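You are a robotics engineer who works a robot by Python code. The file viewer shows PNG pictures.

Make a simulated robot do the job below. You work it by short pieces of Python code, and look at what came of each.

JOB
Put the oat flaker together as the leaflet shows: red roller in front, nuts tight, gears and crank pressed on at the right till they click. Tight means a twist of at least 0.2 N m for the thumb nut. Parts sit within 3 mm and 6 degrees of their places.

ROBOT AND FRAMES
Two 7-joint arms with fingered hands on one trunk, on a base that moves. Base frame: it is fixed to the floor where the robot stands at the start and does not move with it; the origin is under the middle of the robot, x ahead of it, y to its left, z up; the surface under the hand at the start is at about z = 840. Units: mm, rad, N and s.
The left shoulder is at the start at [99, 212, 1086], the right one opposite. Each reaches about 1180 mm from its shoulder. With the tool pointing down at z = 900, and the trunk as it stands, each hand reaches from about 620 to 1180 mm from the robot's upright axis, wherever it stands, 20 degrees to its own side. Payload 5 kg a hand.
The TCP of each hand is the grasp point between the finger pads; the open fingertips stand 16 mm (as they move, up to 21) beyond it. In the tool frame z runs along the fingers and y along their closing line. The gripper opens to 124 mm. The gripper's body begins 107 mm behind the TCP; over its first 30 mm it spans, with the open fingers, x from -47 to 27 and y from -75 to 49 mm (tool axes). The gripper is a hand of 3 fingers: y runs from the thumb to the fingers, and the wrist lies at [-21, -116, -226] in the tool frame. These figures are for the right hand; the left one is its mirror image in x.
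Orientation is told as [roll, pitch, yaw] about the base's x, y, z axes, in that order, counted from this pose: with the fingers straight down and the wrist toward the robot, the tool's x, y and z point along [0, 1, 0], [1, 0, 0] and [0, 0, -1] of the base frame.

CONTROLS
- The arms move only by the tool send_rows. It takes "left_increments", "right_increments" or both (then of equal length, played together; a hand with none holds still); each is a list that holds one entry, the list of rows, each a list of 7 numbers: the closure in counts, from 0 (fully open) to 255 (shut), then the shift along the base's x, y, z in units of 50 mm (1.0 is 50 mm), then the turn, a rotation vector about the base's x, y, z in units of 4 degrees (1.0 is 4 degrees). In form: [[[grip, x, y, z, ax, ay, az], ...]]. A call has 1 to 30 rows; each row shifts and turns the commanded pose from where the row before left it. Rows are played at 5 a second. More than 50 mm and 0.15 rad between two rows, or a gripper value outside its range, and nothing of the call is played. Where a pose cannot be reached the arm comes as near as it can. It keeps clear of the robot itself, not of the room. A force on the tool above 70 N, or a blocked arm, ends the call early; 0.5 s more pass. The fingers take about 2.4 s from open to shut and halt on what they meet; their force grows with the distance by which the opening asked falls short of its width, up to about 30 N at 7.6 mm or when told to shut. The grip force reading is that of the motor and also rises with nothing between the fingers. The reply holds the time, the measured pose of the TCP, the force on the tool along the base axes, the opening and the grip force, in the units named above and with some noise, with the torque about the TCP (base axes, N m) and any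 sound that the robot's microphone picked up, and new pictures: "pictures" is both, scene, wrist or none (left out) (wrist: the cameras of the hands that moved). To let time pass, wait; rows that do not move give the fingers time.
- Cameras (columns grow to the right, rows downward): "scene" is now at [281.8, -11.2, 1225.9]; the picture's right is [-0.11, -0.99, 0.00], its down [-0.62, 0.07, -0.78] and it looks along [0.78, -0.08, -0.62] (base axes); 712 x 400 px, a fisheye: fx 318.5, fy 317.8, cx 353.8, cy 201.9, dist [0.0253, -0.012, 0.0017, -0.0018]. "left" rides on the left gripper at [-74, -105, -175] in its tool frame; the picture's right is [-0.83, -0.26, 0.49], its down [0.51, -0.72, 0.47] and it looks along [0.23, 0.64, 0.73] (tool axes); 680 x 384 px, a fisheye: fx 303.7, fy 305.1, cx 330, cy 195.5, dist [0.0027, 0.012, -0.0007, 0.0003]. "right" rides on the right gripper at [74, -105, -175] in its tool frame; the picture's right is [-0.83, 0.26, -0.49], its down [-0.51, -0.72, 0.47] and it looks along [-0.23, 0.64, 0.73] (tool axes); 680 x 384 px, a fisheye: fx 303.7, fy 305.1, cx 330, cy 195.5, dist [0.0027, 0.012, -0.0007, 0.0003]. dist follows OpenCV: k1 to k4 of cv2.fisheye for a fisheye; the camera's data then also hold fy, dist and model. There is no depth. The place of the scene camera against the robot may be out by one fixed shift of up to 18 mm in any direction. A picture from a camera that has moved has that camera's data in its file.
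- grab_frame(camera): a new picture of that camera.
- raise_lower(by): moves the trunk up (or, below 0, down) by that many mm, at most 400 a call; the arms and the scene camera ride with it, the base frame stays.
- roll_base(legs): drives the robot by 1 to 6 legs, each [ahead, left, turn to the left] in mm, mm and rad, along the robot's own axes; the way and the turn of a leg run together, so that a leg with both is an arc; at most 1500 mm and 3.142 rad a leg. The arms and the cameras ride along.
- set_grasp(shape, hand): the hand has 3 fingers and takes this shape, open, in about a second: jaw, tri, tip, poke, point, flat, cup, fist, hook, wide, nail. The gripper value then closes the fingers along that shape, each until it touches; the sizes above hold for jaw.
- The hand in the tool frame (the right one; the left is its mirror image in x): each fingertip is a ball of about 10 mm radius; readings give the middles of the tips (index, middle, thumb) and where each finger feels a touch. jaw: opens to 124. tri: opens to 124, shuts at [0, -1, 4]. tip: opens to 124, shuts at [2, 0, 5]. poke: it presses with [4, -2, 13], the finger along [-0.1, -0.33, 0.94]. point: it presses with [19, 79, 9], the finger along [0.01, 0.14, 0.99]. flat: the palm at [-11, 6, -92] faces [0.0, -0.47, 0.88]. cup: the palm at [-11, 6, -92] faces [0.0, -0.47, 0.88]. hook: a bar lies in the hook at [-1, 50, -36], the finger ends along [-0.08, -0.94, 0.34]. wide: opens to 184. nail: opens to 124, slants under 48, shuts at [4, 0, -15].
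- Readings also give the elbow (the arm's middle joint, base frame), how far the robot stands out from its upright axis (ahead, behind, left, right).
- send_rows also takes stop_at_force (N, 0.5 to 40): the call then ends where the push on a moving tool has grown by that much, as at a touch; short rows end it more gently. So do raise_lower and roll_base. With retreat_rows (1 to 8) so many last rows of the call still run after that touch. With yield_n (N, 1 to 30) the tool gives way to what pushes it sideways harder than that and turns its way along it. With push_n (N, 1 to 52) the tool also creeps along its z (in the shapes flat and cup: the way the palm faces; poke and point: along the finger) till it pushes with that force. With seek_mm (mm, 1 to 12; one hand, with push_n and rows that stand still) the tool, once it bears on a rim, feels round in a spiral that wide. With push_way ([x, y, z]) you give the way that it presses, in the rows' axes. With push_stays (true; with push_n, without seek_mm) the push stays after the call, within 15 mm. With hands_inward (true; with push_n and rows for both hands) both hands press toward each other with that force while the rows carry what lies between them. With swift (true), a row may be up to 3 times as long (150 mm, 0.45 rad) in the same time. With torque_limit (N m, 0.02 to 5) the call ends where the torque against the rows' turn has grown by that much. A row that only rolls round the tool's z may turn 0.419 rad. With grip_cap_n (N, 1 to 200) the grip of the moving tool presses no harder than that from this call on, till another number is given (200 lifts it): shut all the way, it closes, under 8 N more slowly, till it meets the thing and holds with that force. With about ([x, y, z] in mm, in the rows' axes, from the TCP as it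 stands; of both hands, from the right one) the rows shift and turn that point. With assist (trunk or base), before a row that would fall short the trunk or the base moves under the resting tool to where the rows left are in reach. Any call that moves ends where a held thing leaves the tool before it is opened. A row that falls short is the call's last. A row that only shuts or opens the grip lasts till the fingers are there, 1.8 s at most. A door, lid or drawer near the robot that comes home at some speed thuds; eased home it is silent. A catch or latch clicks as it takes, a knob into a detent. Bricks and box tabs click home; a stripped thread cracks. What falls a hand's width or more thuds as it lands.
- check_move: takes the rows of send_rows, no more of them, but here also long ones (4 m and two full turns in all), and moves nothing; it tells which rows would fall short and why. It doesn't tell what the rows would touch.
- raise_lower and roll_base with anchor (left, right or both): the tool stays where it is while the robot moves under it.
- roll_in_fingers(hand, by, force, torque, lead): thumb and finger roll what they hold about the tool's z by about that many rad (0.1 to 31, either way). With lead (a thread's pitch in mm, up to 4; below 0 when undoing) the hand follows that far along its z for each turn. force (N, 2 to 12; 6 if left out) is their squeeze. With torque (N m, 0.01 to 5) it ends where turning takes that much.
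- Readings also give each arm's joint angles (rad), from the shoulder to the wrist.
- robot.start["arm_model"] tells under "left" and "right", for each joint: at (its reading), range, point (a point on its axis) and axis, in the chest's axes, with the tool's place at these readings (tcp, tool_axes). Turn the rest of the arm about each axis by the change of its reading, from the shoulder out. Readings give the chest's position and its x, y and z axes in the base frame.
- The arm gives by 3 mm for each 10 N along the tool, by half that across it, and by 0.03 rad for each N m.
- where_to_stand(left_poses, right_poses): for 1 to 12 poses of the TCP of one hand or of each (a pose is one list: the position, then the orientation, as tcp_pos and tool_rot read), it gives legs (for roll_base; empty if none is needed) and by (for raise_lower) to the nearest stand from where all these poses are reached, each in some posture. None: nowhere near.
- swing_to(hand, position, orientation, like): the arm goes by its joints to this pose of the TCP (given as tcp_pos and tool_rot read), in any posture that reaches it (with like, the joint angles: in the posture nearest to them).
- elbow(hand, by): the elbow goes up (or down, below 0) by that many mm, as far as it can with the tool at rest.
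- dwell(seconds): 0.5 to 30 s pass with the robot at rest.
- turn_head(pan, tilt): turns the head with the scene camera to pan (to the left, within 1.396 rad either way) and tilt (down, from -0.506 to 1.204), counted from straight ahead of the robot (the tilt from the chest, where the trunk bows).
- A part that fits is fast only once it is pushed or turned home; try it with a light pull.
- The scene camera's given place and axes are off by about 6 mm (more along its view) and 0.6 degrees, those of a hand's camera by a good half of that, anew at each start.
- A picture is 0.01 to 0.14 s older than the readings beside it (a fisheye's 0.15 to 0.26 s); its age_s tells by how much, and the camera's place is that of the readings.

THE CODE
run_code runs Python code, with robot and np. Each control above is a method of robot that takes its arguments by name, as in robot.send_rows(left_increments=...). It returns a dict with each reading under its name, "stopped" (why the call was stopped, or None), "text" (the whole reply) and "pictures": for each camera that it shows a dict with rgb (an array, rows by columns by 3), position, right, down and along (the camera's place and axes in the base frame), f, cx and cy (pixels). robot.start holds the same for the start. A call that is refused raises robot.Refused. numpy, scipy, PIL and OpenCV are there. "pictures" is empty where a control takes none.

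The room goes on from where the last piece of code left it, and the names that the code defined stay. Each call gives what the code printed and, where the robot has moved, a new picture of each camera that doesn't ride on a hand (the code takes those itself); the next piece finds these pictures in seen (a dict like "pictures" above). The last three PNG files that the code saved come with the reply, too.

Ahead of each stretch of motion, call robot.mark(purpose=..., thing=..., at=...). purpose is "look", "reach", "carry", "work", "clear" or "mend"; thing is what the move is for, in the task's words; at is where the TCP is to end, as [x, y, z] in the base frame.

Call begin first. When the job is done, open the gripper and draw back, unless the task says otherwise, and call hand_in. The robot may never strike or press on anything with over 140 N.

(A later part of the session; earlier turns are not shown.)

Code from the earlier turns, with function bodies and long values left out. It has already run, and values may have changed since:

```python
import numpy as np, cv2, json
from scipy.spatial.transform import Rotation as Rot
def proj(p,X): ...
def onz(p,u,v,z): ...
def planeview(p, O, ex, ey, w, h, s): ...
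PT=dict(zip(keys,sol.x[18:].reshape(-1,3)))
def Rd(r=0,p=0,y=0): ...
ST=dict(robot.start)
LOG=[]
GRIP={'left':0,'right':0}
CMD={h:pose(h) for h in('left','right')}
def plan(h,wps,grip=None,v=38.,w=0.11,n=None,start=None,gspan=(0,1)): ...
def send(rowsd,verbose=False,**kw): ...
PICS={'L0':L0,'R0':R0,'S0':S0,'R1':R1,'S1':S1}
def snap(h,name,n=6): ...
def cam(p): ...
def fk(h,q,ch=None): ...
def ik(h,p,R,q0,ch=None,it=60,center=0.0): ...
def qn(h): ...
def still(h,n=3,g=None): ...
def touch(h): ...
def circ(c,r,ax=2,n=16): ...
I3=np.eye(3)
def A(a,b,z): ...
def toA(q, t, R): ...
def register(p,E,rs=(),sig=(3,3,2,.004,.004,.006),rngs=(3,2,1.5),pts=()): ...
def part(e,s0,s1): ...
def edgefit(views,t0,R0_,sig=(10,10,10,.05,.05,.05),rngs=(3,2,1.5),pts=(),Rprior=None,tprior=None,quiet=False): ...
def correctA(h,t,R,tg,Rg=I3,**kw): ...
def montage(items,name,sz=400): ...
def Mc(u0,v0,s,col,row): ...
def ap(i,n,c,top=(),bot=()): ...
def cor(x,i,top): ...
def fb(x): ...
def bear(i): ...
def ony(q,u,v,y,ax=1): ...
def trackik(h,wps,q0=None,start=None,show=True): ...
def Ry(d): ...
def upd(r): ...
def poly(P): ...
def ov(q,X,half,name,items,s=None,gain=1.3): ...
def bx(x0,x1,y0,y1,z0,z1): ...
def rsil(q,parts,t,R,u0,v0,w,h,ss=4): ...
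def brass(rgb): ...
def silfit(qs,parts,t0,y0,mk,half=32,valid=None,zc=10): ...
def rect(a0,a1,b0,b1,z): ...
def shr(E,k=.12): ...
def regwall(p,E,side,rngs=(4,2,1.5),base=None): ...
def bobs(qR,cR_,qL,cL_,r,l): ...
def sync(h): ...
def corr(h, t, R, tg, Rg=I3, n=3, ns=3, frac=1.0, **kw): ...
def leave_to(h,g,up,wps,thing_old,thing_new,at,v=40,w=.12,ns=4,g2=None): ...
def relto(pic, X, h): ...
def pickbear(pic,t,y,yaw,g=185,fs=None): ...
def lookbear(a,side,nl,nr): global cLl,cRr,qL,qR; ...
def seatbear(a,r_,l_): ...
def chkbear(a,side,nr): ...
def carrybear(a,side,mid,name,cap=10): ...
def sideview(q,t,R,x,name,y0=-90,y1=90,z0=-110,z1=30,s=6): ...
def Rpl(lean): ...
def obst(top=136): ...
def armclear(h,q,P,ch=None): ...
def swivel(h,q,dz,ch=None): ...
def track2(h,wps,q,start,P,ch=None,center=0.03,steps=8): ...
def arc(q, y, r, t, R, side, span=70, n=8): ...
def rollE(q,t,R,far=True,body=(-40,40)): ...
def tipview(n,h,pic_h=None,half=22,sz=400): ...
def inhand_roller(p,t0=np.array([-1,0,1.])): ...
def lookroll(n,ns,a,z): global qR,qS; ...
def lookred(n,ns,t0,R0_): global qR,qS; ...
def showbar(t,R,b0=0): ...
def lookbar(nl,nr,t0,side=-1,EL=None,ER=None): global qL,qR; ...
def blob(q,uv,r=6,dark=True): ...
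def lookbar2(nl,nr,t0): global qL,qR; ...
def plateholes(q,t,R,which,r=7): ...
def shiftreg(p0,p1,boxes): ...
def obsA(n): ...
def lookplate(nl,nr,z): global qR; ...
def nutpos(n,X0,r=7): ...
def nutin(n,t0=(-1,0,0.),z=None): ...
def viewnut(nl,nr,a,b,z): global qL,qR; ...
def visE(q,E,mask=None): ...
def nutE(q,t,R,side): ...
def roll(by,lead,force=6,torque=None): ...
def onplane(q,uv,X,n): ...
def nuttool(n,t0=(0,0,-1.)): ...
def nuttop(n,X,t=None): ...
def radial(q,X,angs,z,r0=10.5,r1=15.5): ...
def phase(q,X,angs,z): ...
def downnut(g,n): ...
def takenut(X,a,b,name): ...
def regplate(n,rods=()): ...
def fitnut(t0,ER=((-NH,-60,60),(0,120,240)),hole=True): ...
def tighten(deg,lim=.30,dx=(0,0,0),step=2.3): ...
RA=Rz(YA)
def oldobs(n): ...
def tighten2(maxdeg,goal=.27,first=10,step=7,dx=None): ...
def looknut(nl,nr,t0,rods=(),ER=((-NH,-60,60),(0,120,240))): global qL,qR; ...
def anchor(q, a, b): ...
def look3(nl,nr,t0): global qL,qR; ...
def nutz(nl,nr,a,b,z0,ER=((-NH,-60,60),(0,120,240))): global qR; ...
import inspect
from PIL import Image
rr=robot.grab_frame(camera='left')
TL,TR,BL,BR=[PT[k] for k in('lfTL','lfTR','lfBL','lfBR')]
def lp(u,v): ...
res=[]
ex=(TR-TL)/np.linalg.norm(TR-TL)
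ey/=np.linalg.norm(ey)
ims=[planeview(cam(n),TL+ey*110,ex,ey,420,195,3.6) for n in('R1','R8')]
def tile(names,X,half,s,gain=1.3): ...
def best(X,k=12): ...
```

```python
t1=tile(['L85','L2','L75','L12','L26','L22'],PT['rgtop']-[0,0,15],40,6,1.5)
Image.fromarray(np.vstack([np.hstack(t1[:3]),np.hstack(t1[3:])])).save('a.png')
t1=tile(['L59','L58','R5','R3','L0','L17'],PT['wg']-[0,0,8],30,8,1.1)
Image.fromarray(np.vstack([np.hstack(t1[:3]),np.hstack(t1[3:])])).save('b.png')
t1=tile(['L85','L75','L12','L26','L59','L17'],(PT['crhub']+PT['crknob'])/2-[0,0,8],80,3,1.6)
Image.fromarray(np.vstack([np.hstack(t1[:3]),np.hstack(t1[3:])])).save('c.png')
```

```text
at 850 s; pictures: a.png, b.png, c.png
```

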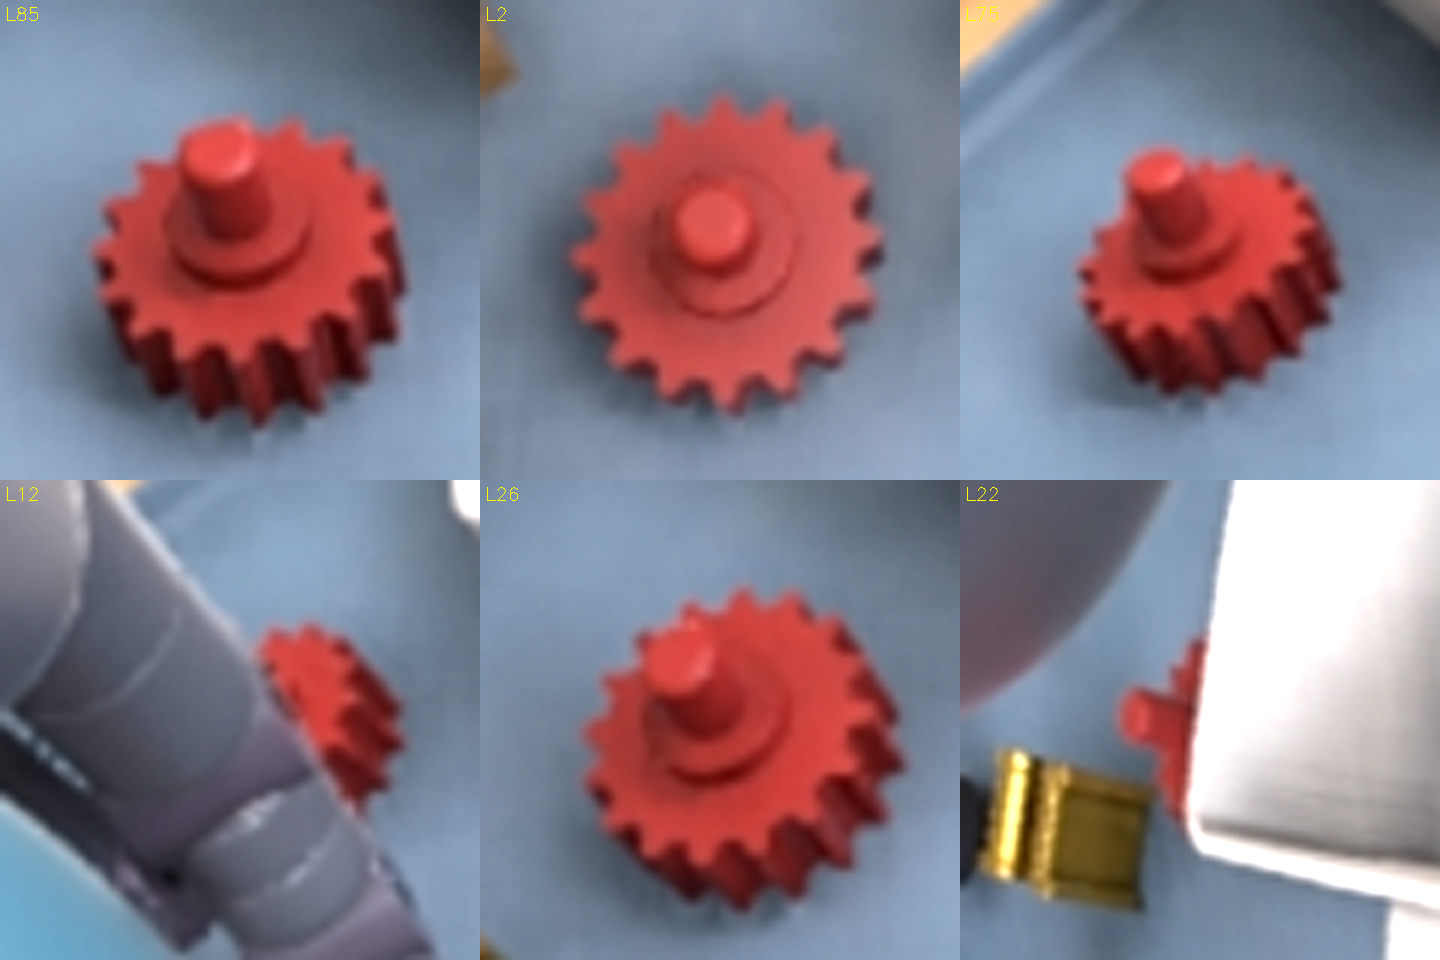

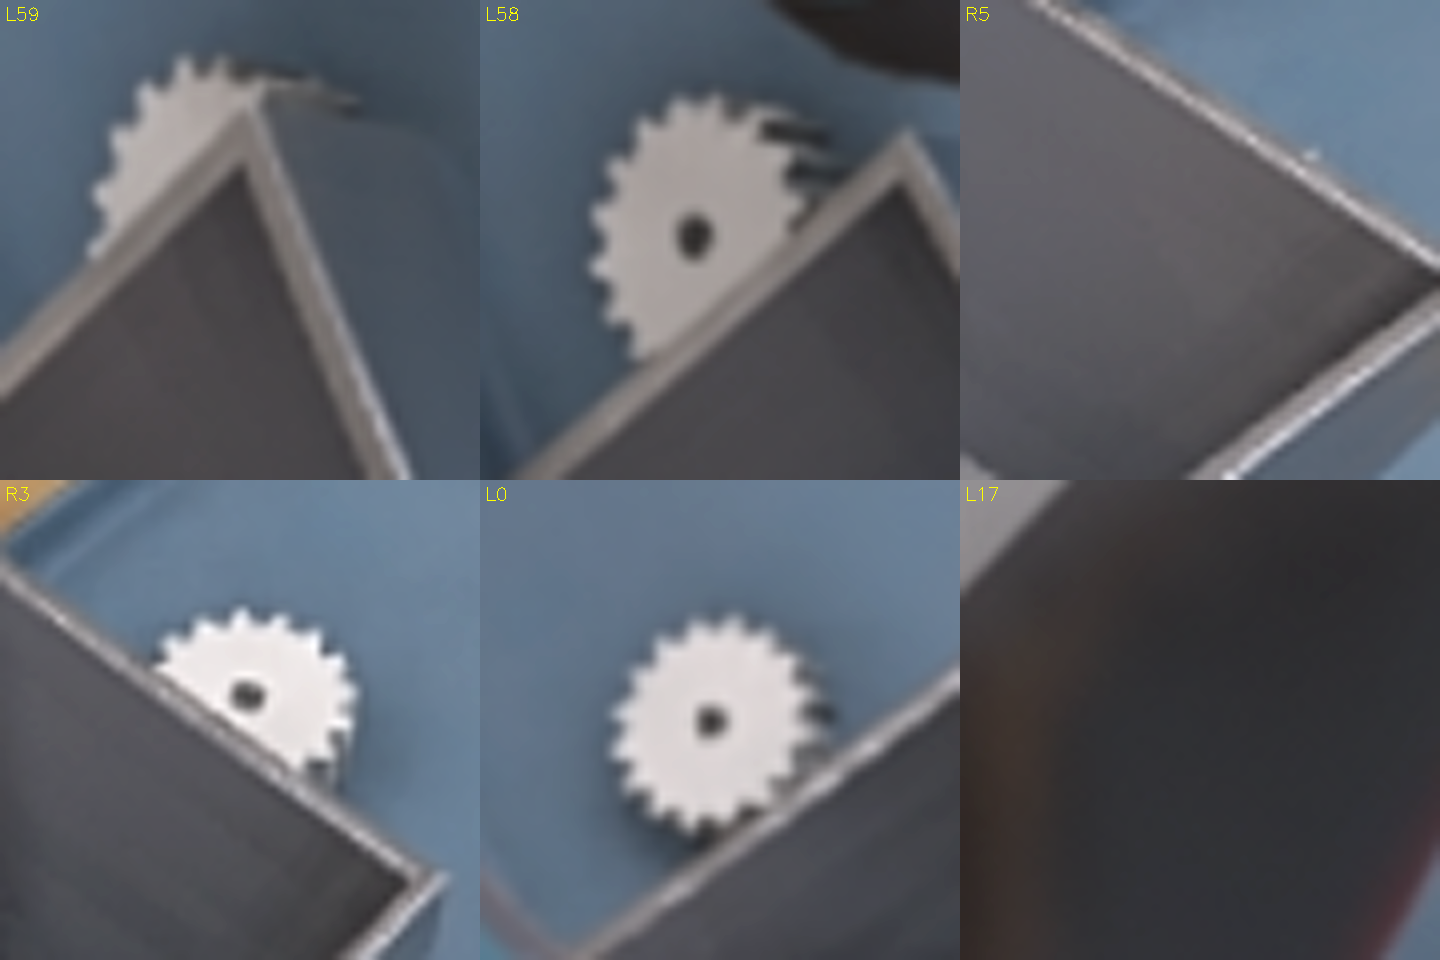

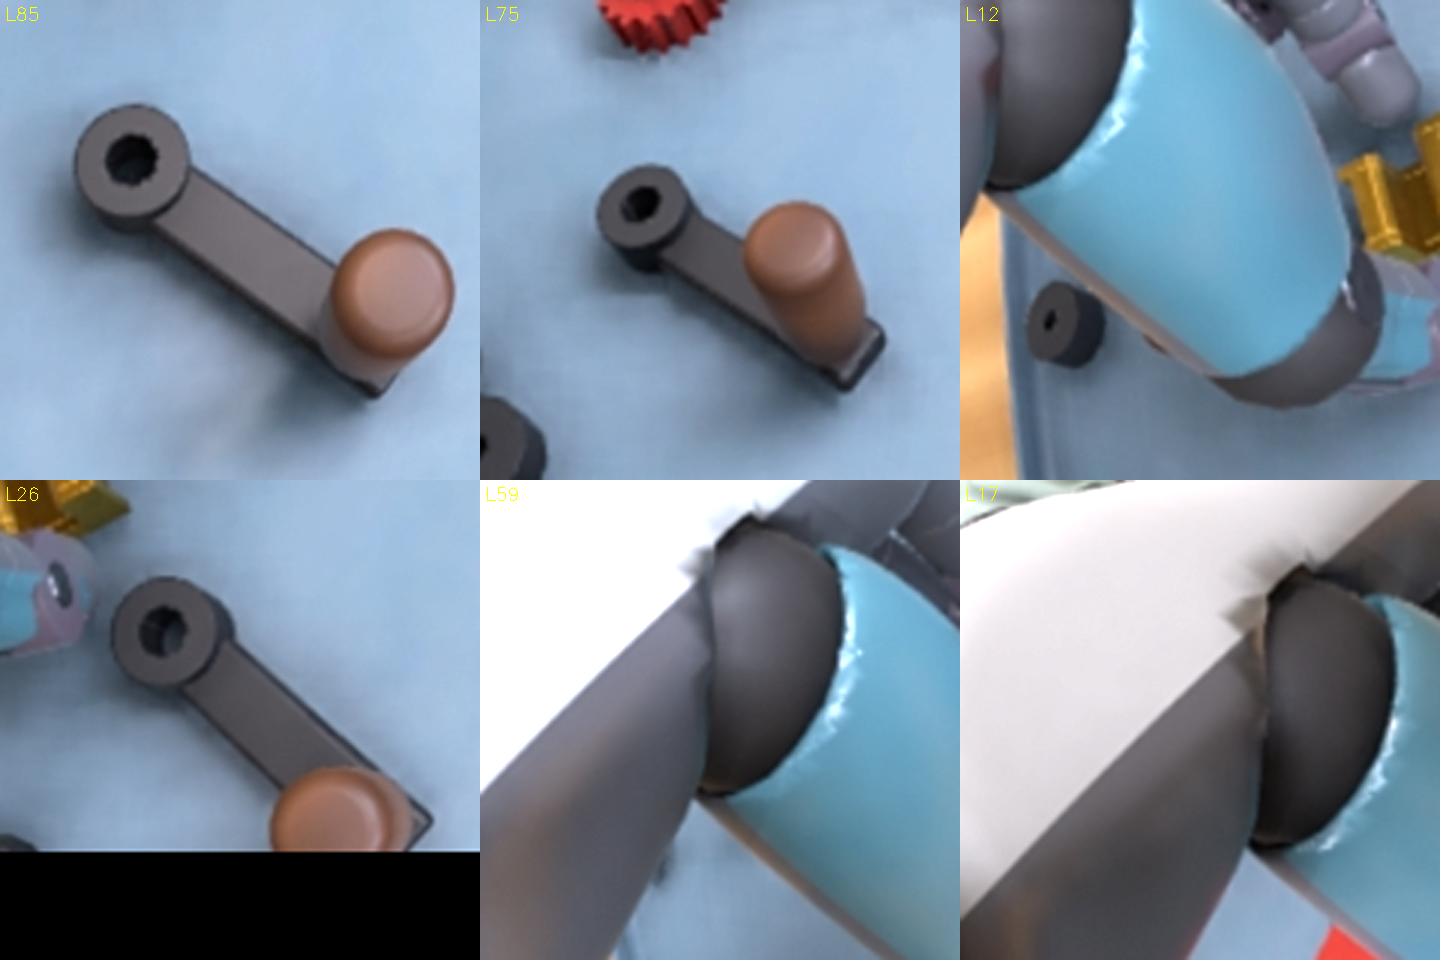

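```python
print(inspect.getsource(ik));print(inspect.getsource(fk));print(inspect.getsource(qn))
am=robot.start['arm_model']['right']
print(type(am), am if not isinstance(am,dict) else {k:(v if k!='joints' else [(j['range']) for j in v]) for k,v in am.items()})
print(qn('right'),qn('left'))
# earlier park poses of the left hand while the right was on the tray
last=None
for l in LOG:
    try:a=np.round(l['left_tcp_pos'],-1);b=np.round(l['right_tcp_pos'],-1)
    except Exception:continue
    if b[1]>-120 and (last is None or abs(a-last[0]).max()>40 or abs(b-last[1]).max()>40):
        print(l['t'],a,np.degrees(l['left_tool_rot']).round(),b,np.degrees(l['right_tool_rot']).round(),l['right_joint angles'],l['right_elbow']);last=(a,b)
```

```text
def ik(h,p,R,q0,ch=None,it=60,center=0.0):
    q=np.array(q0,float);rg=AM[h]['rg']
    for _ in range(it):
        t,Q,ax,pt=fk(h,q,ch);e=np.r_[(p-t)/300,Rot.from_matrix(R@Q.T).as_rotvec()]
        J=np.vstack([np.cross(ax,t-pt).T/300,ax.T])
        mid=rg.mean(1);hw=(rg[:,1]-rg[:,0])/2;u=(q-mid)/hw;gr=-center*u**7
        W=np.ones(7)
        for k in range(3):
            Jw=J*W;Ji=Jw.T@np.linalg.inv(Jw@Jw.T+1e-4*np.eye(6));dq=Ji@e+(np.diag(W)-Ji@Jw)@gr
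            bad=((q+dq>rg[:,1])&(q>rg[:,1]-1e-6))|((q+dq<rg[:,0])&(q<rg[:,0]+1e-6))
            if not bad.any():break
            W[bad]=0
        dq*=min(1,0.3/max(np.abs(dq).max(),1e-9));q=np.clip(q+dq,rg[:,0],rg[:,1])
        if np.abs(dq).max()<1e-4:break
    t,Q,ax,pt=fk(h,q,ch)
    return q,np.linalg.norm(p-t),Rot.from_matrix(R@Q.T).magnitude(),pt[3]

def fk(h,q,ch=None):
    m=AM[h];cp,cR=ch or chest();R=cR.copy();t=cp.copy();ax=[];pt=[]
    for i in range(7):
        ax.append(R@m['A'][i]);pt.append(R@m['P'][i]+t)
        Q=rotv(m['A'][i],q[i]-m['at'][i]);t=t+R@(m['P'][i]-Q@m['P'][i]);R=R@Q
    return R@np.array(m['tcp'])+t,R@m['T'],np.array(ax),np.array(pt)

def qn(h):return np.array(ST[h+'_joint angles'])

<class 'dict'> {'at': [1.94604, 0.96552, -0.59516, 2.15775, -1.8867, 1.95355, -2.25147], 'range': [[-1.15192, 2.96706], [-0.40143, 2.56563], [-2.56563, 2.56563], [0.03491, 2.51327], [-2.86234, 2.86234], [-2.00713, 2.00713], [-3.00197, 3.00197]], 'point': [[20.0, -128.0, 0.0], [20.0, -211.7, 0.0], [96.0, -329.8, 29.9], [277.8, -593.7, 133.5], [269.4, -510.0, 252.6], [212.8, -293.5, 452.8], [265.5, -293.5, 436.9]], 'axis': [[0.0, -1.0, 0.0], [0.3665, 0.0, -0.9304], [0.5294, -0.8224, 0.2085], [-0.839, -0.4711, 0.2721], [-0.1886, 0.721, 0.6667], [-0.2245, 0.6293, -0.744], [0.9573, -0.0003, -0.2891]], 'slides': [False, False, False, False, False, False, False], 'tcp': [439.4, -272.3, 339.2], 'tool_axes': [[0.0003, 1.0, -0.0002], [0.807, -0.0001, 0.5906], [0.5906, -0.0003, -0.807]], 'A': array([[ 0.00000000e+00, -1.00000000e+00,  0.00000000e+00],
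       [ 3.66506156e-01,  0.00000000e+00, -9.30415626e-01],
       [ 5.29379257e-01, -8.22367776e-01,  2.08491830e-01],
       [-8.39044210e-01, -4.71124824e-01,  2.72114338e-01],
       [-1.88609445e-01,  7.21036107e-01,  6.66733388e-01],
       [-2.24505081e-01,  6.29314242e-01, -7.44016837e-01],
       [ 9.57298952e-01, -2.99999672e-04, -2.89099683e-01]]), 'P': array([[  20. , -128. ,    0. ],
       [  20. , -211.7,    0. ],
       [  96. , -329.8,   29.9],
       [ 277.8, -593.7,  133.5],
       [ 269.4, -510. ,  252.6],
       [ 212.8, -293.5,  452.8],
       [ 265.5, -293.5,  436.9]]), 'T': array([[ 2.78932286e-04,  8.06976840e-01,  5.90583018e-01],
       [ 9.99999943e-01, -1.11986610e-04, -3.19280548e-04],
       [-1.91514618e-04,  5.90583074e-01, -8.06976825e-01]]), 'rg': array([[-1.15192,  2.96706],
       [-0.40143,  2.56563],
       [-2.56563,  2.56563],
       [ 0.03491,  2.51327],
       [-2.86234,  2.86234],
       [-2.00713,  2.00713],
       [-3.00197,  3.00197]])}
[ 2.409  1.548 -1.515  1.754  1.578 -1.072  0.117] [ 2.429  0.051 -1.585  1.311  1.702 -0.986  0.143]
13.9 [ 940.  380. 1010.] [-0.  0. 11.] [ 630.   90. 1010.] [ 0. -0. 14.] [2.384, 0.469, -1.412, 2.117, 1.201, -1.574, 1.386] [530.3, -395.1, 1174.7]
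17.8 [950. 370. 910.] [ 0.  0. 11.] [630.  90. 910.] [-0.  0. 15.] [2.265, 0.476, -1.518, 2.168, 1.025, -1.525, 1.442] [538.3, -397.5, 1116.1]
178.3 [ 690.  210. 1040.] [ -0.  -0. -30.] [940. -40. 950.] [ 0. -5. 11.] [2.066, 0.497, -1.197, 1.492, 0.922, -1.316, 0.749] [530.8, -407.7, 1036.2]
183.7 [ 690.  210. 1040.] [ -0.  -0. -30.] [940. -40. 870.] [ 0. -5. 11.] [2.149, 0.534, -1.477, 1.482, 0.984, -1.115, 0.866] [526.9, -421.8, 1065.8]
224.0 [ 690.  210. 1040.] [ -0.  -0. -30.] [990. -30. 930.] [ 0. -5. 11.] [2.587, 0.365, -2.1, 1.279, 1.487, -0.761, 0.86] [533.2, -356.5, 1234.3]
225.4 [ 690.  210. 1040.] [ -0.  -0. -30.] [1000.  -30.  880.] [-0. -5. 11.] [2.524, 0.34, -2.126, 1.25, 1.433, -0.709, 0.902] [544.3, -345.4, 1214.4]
at 850 s; pictures: none, as the robot has not moved
```

```python
def RinsA(phi):
    f=np.radians(phi);y=np.array([np.sin(f),0,-np.cos(f)]);z=np.array([0,1.,0]);return np.column_stack([np.cross(y,z),y,z])
def Rins(phi):return RA@RinsA(phi)
OB=np.vstack([obst(136),[PT[k] for k in('hoFL','hoFR','hoNL','hoNR','crknob','drNL','drNR','drFL','drFR')]])
for yaw,phi in((20,90),(20,60),(45,45),(20,20),(0,0)):
    print('--- yaw',yaw,'phi',phi)
    wps=[([700,-420,1080],Rd(0,0,10)),([850,150,1040],Rd(0,0,yaw)),([912,295,930],Rd(0,0,yaw)),([912,295,863],Rd(0,0,yaw)),([880,250,1000],Rd(0,0,yaw)),([690,-420,1090],Rot.from_rotvec(.35*Rot.from_matrix(Rins(phi)@Rd(0,0,yaw).T).as_rotvec()).as_matrix()@Rd(0,0,yaw)),(A(-18,-150,130),Rins(phi)),(A(-18,-85,92),Rins(phi))]
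    q=track2('right',wps,qn('right'),CMD['right'],OB)
```

```text
--- yaw 20 phi 90
[ 700. -420. 1080.] [ 0.  0. 10.] [ 2.41  1.33 -1.33  1.91  1.51 -1.38  0.42] err 0.0 cam 108 el [ 242. -668. 1126.] clear 122 318
[ 850.  150. 1040.] [ 0.  0. 20.] [ 2.36  0.26 -1.42  1.44  1.22 -1.35  0.86] err 0.0 cam 108 el [ 563. -300. 1168.] clear 140 261
[912. 295. 930.] [ 0.  0. 20.] [ 2.25 -0.09 -1.47  0.99  1.11 -1.2   0.79] err 0.0 cam 108 el [ 572. -135. 1111.] clear 111 348
[912. 295. 863.] [ 0.  0. 20.] [ 2.17 -0.08 -1.5   1.01  1.04 -1.15  0.83] err 0.0 cam 108 el [ 572. -138. 1072.] clear 49 337
[ 880.  250. 1000.] [ 0.  0. 20.] [ 2.3   0.04 -1.4   1.19  1.13 -1.32  0.83] err 0.0 cam 108 el [ 575. -193. 1138.] clear 62 338
[ 690. -420. 1090.] [31. -2. 17.] [ 2.    1.38 -0.95  1.7   2.03 -1.27  0.23] err 0.0 cam 108 el [ 222. -676. 1083.] clear 105 240
[ 736. -538.  996.] [90.  0. 11.] [ 1.35  1.22 -0.59  1.15  2.83 -1.33  0.04] err 0.0 cam 108 el [ 242. -654.  968.] clear 120 198
[ 724. -474.  958.] [90.  0. 11.] [ 1.03  1.05 -0.12  1.34  2.54 -1.27  0.18] err 0.0 cam 108 el [ 225. -626.  878.] clear 94 186
--- yaw 20 phi 60
[ 700. -420. 1080.] [ 0.  0. 10.] [ 2.41  1.33 -1.33  1.91  1.51 -1.38  0.42] err 0.0 cam 108 el [ 242. -668. 1126.] clear 122 318
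[ 850.  150. 1040.] [ 0.  0. 20.] [ 2.36  0.26 -1.42  1.44  1.22 -1.35  0.86] err 0.0 cam 108 el [ 563. -300. 1168.] clear 140 261
[912. 295. 930.] [ 0.  0. 20.] [ 2.25 -0.09 -1.47  0.99  1.11 -1.2   0.79] err 0.0 cam 108 el [ 572. -135. 1111.] clear 111 348
[912. 295. 863.] [ 0.  0. 20.] [ 2.17 -0.08 -1.5   1.01  1.04 -1.15  0.83] err 0.0 cam 108 el [ 572. -138. 1072.] clear 49 337
[ 880.  250. 1000.] [ 0.  0. 20.] [ 2.3   0.04 -1.4   1.19  1.13 -1.32  0.83] err 0.0 cam 108 el [ 575. -193. 1138.] clear 62 338
[ 690. -420. 1090.] [31.  8. 11.] [ 2.08  1.32 -0.99  1.67  1.93 -1.42  0.42] err 0.0 cam 108 el [ 247. -668. 1089.] clear 107 236
[ 736. -538.  996.] [90. 30. 11.] [ 1.67  1.3  -0.95  1.16  2.66 -1.39  0.53] err 0.0 cam 108 el [ 244. -665. 1025.] clear 123 200
[ 724. -474.  958.] [90. 30. 11.] [ 1.39  1.31 -0.73  1.37  2.62 -1.24  0.55] err 0.0 cam 108 el [ 218. -668.  999.] clear 94 189
--- yaw 45 phi 45
[ 700. -420. 1080.] [ 0.  0. 10.] [ 2.41  1.33 -1.33  1.91  1.51 -1.38  0.42] err 0.0 cam 108 el [ 242. -668. 1126.] clear 122 318
[ 850.  150. 1040.] [ 0.  0. 45.] [ 2.32  0.29 -1.36  1.38  1.43 -1.22  0.34] err 0.0 cam 108 el [ 563. -314. 1149.] clear 122 258
[912. 295. 930.] [ 0.  0. 45.] [ 2.21 -0.06 -1.4   0.93  1.34 -1.08  0.23] err 0.0 cam 108 el [ 574. -147. 1097.] clear 109 322
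[912. 295. 863.] [ 0.  0. 45.] [ 2.13 -0.05 -1.43  0.95  1.28 -1.02  0.24] err 0.0 cam 108 el [ 574. -151. 1059.] clear 46 313
[ 880.  250. 1000.] [ 0.  0. 45.] [ 2.26  0.06 -1.34  1.14  1.34 -1.19  0.3 ] err 0.0 cam 108 el [ 577. -208. 1124.] clear 60 314
[ 690. -420. 1090.] [32.  9. 26.] [ 2.09  1.24 -0.99  1.54  2.04 -1.55  0.19] err 0.0 cam 108 el [ 283. -655. 1086.] clear 94 226
[ 736. -538.  996.] [90. 45. 11.] [ 1.78  1.28 -1.02  1.13  2.53 -1.51  0.79] err 0.0 cam 108 el [ 258. -661. 1035.] clear 124 199
[ 724. -474.  958.] [90. 45. 11.] [ 1.57  1.31 -0.89  1.34  2.52 -1.34  0.82] err 0.0 cam 108 el [ 232. -668. 1017.] clear 95 188
--- yaw 20 phi 20
[ 700. -420. 1080.] [ 0.  0. 10.] [ 2.41  1.33 -1.33  1.91  1.51 -1.38  0.42] err 0.0 cam 108 el [ 242. -668. 1126.] clear 122 318
[ 850.  150. 1040.] [ 0.  0. 20.] [ 2.36  0.26 -1.42  1.44  1.22 -1.35  0.86] err 0.0 cam 108 el [ 563. -300. 1168.] clear 140 261
[912. 295. 930.] [ 0.  0. 20.] [ 2.25 -0.09 -1.47  0.99  1.11 -1.2   0.79] err 0.0 cam 108 el [ 572. -135. 1111.] clear 111 348
[912. 295. 863.] [ 0.  0. 20.] [ 2.17 -0.08 -1.5   1.01  1.04 -1.15  0.83] err 0.0 cam 108 el [ 572. -138. 1072.] clear 49 337
[ 880.  250. 1000.] [ 0.  0. 20.] [ 2.3   0.04 -1.4   1.19  1.13 -1.32  0.83] err 0.0 cam 108 el [ 575. -193. 1138.] clear 62 338
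[ 690. -420. 1090.] [26. 21.  3.] [ 2.2   1.24 -1.08  1.62  1.83 -1.64  0.63] err 0.0 cam 108 el [ 285. -654. 1103.] clear 110 232
[ 736. -538.  996.] [90. 70. 11.] [ 1.97  1.21 -1.17  1.03  2.39 -1.75  1.15] err 0.0 cam 108 el [ 298. -647. 1054.] clear 125 196
[ 724. -474.  958.] [90. 70. 11.] [ 1.83  1.26 -1.11  1.26  2.4  -1.58  1.21] err 0.0 cam 108 el [ 269. -658. 1037.] clear 97 185
--- yaw 0 phi 0
[ 700. -420. 1080.] [ 0.  0. 10.] [ 2.41  1.33 -1.33  1.91  1.51 -1.38  0.42] err 0.0 cam 108 el [ 242. -668. 1126.] clear 122 318
[ 850.  150. 1040.] [0. 0. 0.] [ 2.4   0.2  -1.47  1.43  1.14 -1.52  1.21] err 0.0 cam 108 el [ 564. -272. 1185.] clear 148 262
[912. 295. 930.] [0. 0. 0.] [ 2.28 -0.16 -1.54  0.94  1.04 -1.35  1.15] err 0.0 cam 108 el [ 564. -102. 1125.] clear 113 370
[912. 295. 863.] [0. 0. 0.] [ 2.2  -0.15 -1.56  0.96  0.97 -1.3   1.19] err 0.0 cam 108 el [ 566. -105. 1086.] clear 53 364
[ 880.  250. 1000.] [0. 0. 0.] [ 2.34 -0.03 -1.46  1.15  1.06 -1.47  1.18] err 0.0 cam 108 el [ 571. -164. 1157.] clear 65 364
[ 690. -420. 1090.] [ 17.  29. -17.] [ 2.32  1.21 -1.2   1.64  1.72 -1.76  0.96] err 0.0 cam 108 el [ 298. -647. 1124.] clear 124 235
code227:8: UserWarning: Gimbal lock detected. Setting third angle to zero since it is not possible to uniquely determine all angles.
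  q=track2('right',wps,qn('right'),CMD['right'],OB)
[ 736. -538.  996.] [79. 90.  0.] [ 2.13  1.12 -1.36  0.89  2.36 -1.96  1.38] err 0.0 cam 108 el [ 339. -627. 1076.] clear 126 190
[ 724. -474.  958.] [79. 90.  0.] [ 2.03  1.19 -1.34  1.15  2.4  -1.79  1.46] err 0.0 cam 108 el [ 307. -643. 1059.] clear 99 175
at 850 s; pictures: none, as the robot has not moved
```

```python
Image.fromarray(np.vstack([np.hstack([PICS['L0']['rgb'],PICS['L74']['rgb']]),np.hstack([PICS['R0']['rgb'],PICS['R96']['rgb']]),np.hstack([PICS['L58']['rgb'],PICS['R3']['rgb']])])).save('a.png')
```

```text
at 850 s; pictures: a.png
```

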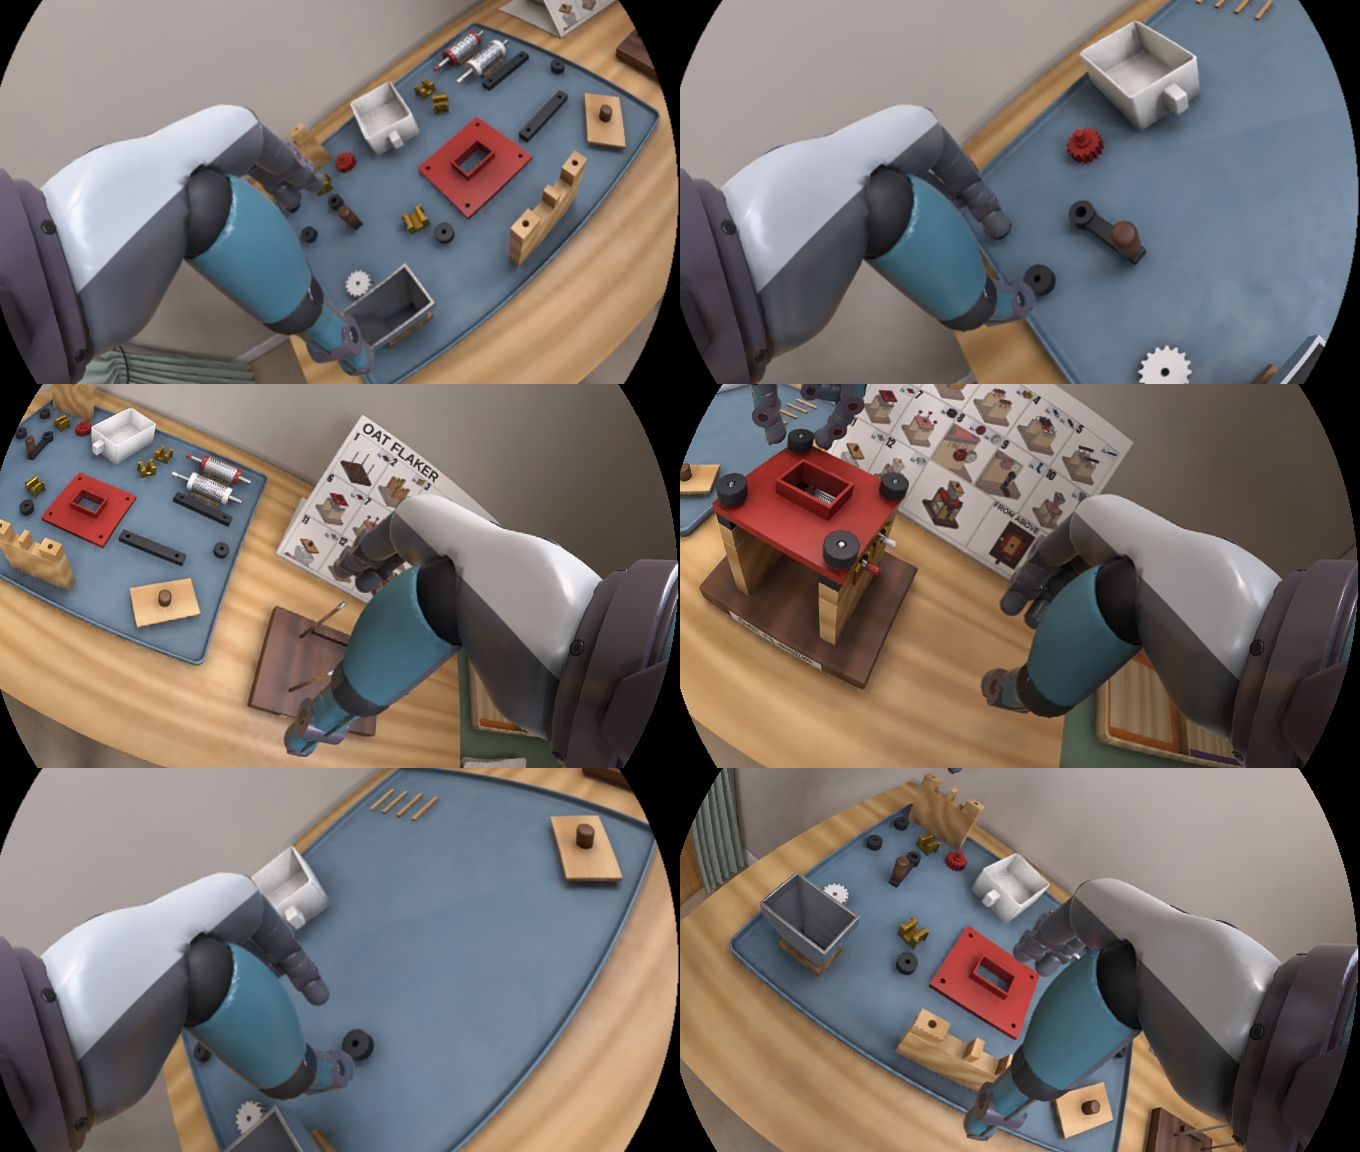

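```python
print('curtain foot',onz(cam('R3'),60,118,0),onz(cam('L0'),250,360,0))
def gearM(ro=19.3,ri=16.3,th=16,ph=0,stub=True,n=18):
    # origin: middle of the outer face, z outward
    P=[]
    for k in range(n):
        for da,r in((-5.5,ri),(-2,ro),(2,ro),(5.5,ri)):
            a=np.radians(ph+k*360/n+da);P.append(np.array([r*np.cos(a),r*np.sin(a),0]))
    E=list(zip(P,P[1:]+P[:1]))
    for k in range(n):
        a=np.radians(ph+k*360/n);p=np.array([ro*np.cos(a),ro*np.sin(a),0]);E.append((p-[0,0,th],p-[0,0,th-1.5]))
    if stub:E+=circ((0,0,3),8.5)+circ((0,0,15),4.5)
    else:E+=circ((0,0,0),3)
    return E
def polar(q,c,R,r0=12,r1=23,ch=None):
    a,r=np.meshgrid(np.radians(np.arange(0,360,.5)),np.arange(r0,r1,.1))
    X=np.array(c)+np.stack([r*np.cos(a),r*np.sin(a),0*a],-1)@R.T
    uv=proj(q,X).astype(np.float32);return cv2.remap(q['rgb'],uv[...,0],uv[...,1],cv2.INTER_CUBIC)
c=np.array([911.9,295.2,862.])
ims=[]
for n in('L2','L26','L85','L75'):
    q=cam(n);uv=blob(q,proj(q,PT['rgtop']),3,False);
    im=planeview(q,c+[25,25,0],[0,-1,0],[-1,0,0],50,50,8);im=np.clip(im*1.5,0,255).astype(np.uint8).copy();cv2.circle(im,(200,200),int(19*8),(0,255,0),1);cv2.circle(im,(200,200),int(16*8),(0,255,0),1);ims.append(im)
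ims2=[]
for n in('L2','L26','L85','L75'):
    q=cam(n);im=planeview(q,c+[25,25,-16],[0,-1,0],[-1,0,0],50,50,8);im=np.clip(im*1.5,0,255).astype(np.uint8).copy();cv2.circle(im,(200,200),int(19*8),(0,255,0),1);ims2.append(im)
ims3=[]
for n in('L2','L26','L85','L75'):
    q=cam(n);im=planeview(q,c+[25,25,15],[0,-1,0],[-1,0,0],50,50,8);im=np.clip(im*1.5,0,255).astype(np.uint8).copy();cv2.circle(im,(200,200),int(4.5*8),(0,255,0),1);ims3.append(im)
Image.fromarray(np.vstack([np.hstack(ims),np.hstack(ims2),np.hstack(ims3)])).save('a.png')
```

```text
curtain foot [ 819.03570896 1247.9030555     0.        ] [ 918.02240332 1350.7486599     0.        ]
at 850 s; pictures: a.png
```

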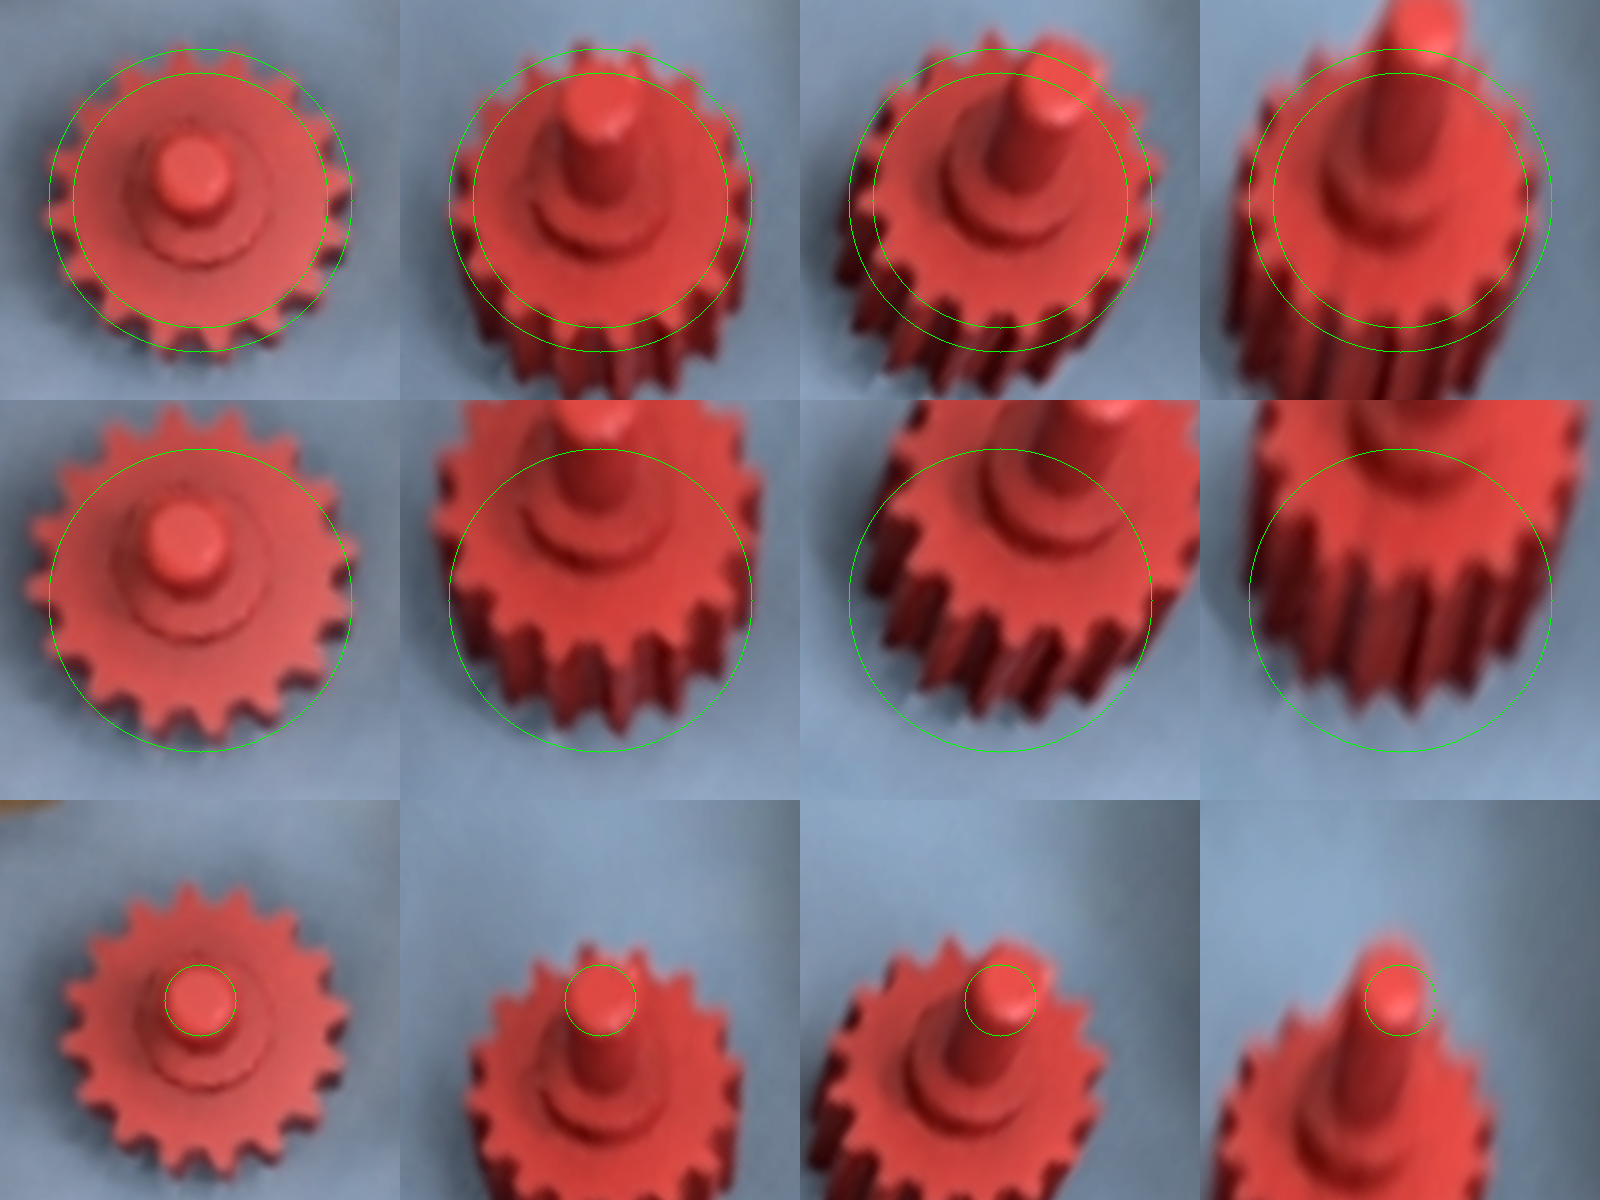

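```python
robot.mark(purpose='clear',thing='fourth thumb nut',at=[720,560,1050])
r=send({'left':still('left',1,182)})
CMD['left']=sync('left')
r=send({'left':plan('left',[(CMD['left'][0]+[0,0,40],None)],v=18)})
robot.mark(purpose='reach',thing='red gear',at=[912,295,863])
r=upd(robot.set_grasp(shape='tri',hand='right'));GRIP['right']=0;touch('right')
CMD['right']=sync('right')
rl=plan('left',[([750,-200,1055],Rd(0,0,-55)),([720,560,1050],Rd(0,0,0))],v=45,w=.12)
wpr=[([703,-540,1055],Rd(1,-3,8)),([720,-380,1070],Rd(0,0,12)),([850,150,1030],Rd(0,0,20)),([908,293,930],Rd(0,0,20))]
rr=plan('right',wpr,v=42,w=.12,grip=142,gspan=(.1,.7))
rr=still('right',2,0)+rr+still('right',4,142)
print(len(rl),len(rr))
r=send({'left':rl,'right':rr});touch('right')
h='right';p=snap(h,'R97')
Image.fromarray(p['rgb']).resize((1360,768),Image.LANCZOS).save('a.png')
```

```text
DEV left [-2.2 -1.7 -1.6] 0.003
  >> ["left joints allow a turn about the tool's z of: [1.396, -2.094]"]
left: t=851.9 pos=[758.6, -324.3, 1000.5] rpy=[0.0, -0.1, -66.1] F=[1.1, 1.0, 0.2] T=[0.01, 0.02, 0.01] open=35.8 gf=0.0
DEV left [-1.9  1.9 -0.3] 0.001
  >> ["left joints allow a turn about the tool's z of: [1.222, -2.094]"]
left: t=854.1 pos=[757.3, -322.1, 1040.7] rpy=[0.0, 0.1, -66.1] F=[0.9, -0.8, 0.1] T=[-0.01, 0.01, 0.0] open=35.9 gf=0.0
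right {'right_fingertips': [[11.5, 71.0, 4.0], [-12.3, 71.1, 4.0], [0.7, -72.3, 2.6]]}
22 31
DEV left [ 1.4  1.9 -1.2] 0.006
DEV right [ 1.7 -1.7 -2.9] 0.004
  >> ["left joints allow a turn about the tool's z of: [3.142, -2.618]", "right joints allow a turn about the tool's z of: [2.618, -3.316]"]
DEV left [ 1.6 -1.   3.7] 0.004
  >> ["left joints allow a turn about the tool's z of: [1.92, -1.92]", "right joints allow a turn about the tool's z of: [1.047, -1.222]"]
left: t=863.3 pos=[721.6, 559.0, 1053.7] rpy=[0.0, -0.2, -0.1] F=[0.0, 0.0, 0.3] T=[-0.01, -0.02, -0.01] open=35.9 gf=0.1
right: t=863.3 pos=[908.9, 291.5, 929.4] rpy=[-0.2, -0.1, 20.1] F=[0.1, -0.4, 0.4] T=[0.01, 0.0, 0.0] open=54.9 gf=0.1
right {'right_fingertips': [[12.5, 37.0, 5.3], [-12.2, 37.4, 4.2], [0.3, -38.3, 3.9]]}
at 863 s; pictures: scene, a.png
```

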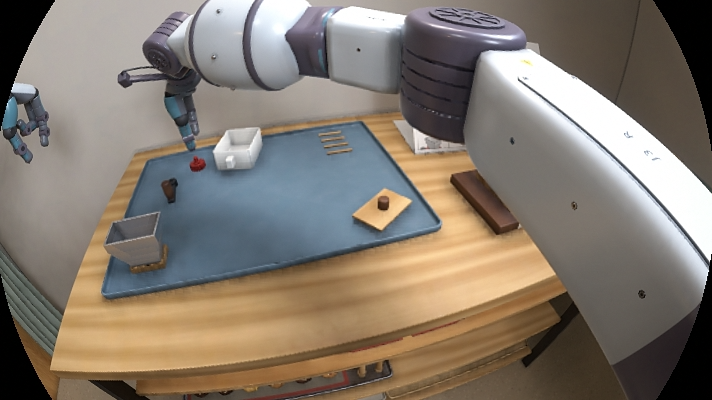

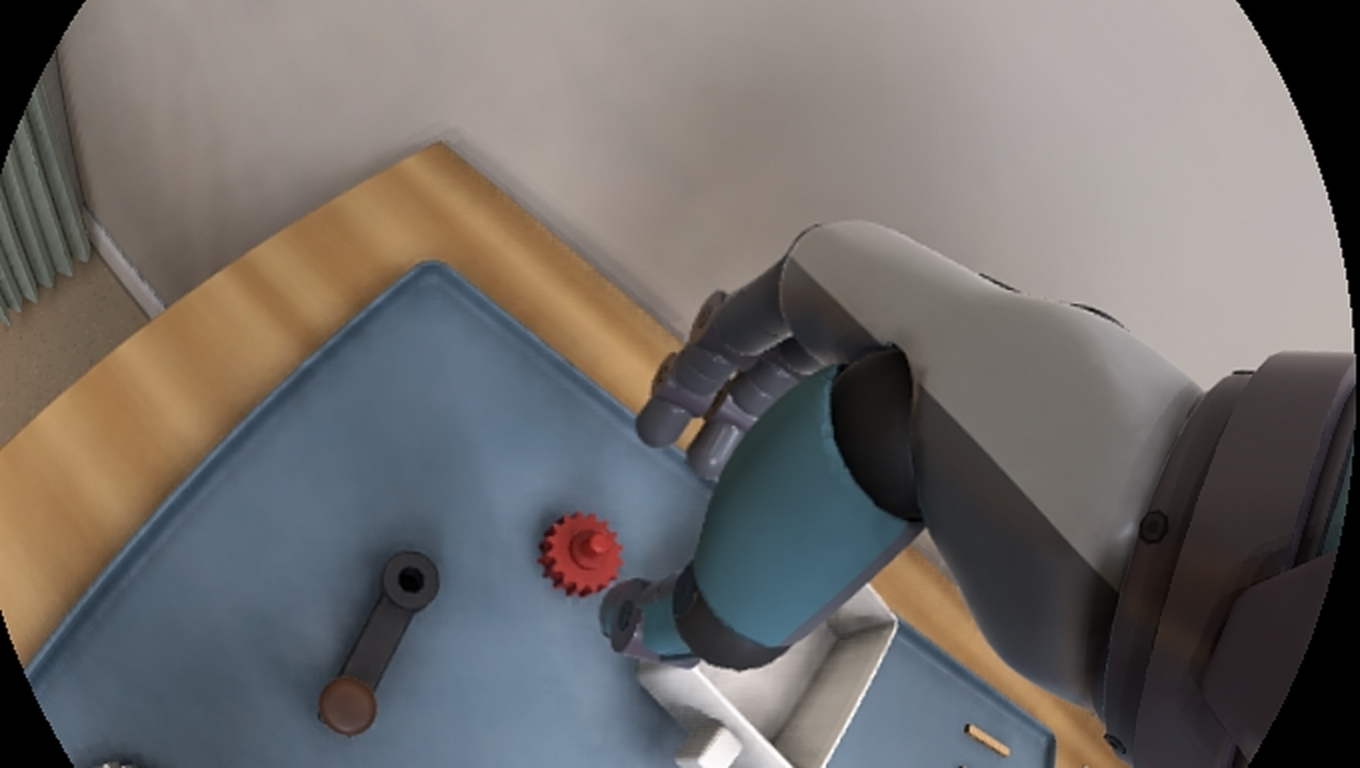

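```python
from scipy.optimize import minimize
from scipy.ndimage import map_coordinates
from scipy.special import erf
def toothsd(r,a):
    # signed distance (mm, + inside) to an 18-tooth outline, a in rad from a tooth's middle
    P=2*np.pi/18;s=np.abs((a+P/2)%P-P/2)*r
    hw=0.75+(19.4-r)*.42
    return np.maximum(np.minimum((hw-s)*.92,19.4-r),16.0-r)
GA,GR=np.meshgrid(np.radians(np.arange(0,360,2.)),np.arange(14,21.1,.6));GA=GA.ravel();GR=GR.ravel()
GM=.5+.5*erf(toothsd(GR,GA)/.9);GP=np.c_[GR*np.cos(GA),GR*np.sin(GA),0*GR]
def samp(q,X):
    uv=proj(q,X);im=q['rgb'].astype(float);return np.stack([map_coordinates(im[...,c],[uv[:,1],uv[:,0]],order=1,mode='nearest') for c in range(3)],-1)
def gearfit(q,t0,R0,skip=(),sig=(4,4,.5,.002,.002),rng=3,ph0=None,stub=None,quiet=False):
    # R0: z outward; skip: (from,to) deg about R0's z that are hidden; returns t,R (R's x through a tooth)
    t0=np.array(t0,float);sig=np.array(sig,float)
    def msk(ph):
        d=np.degrees(GA+ph);m=np.ones(len(GA),bool)
        for lo,hi in skip:m&=~(((d-lo)%360)<(hi-lo))
        return m
    inner=(GR<14.7)
    def pose_(x):return t0+R0@x[:3],R0@Rot.from_rotvec([x[3],x[4],0]).as_matrix()@Rot.from_rotvec([0,0,x[5]]).as_matrix()
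    def score(x,m):
        t,R=pose_(x);c=samp(q,t+GP[m]@R.T);ct=np.median(c[inner[m]],0);d=np.linalg.norm(c-ct,axis=1);d0=np.percentile(d,80)+1
        o=1-np.clip(d/d0,0,1.1);return np.corrcoef(o,GM[m])[0,1]
    cand=[]
    for dx in np.arange(-rng,rng+.1,1.):
        for dy in np.arange(-rng,rng+.1,1.):
            for ph in (np.radians(np.arange(-10,10,4.)) if ph0 is None else [ph0]):
                x=np.array([dx,dy,0,0,0,ph]);cand.append((score(x,msk(ph)),tuple(x)))
    cand.sort(reverse=True);x=np.array(cand[0][1]);m=msk(x[5]);sc=np.array([1,1,1,.05,.05,.05])
    def cost(y):
        x=y*sc;c=-score(x,m)*60+.5*np.sum((x[:5]/sig)**2)
        if stub is not None:
            t,R=pose_(x);c+=.5*np.sum(((proj(q,t+R@[0,0,14.4])-stub)/.4)**2)
        return c
    s=minimize(cost,x/sc,method='Powell',options=dict(xtol=1e-2,ftol=1e-4));x=s.x*sc;t,R=pose_(x)
    if not quiet:print('gear t',t.round(1),'tilt',np.degrees(x[3:5]).round(1),'phase',round(np.degrees(x[5]),1),'score',round(score(x,m),3))
    return t,R
GEARR=gearM(19.4,16,14,0,False)[:-16]+circ((0,0,2.5),9)+circ((0,0,14.4),4.5);GEARW=gearM(19.4,16,14,0,False)
q=cam('R97');t,R=gearfit(q,[911.9,295.2,862.7],I3,rng=5)
ov(q,t,36,'a.png',[(GEARR,t,R,(0,255,0))],s=9,gain=1.4)
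CMD[h]=sync(h);g=relto(PICS['R97'],t,h);print(g,CMD[h][0],ST['right_elbow'])
```

```text
gear t [912.9 293.9 862.7] tilt [-0.  0.] phase -11.7 score 0.757
a.png u0,v0,s 257 240 9
[912.56387539 294.50162923 862.33819434] [909.28561179 290.8690156  929.76329593] [571.5, -143.9, 1137.8]
at 863 s; pictures: a.png
```

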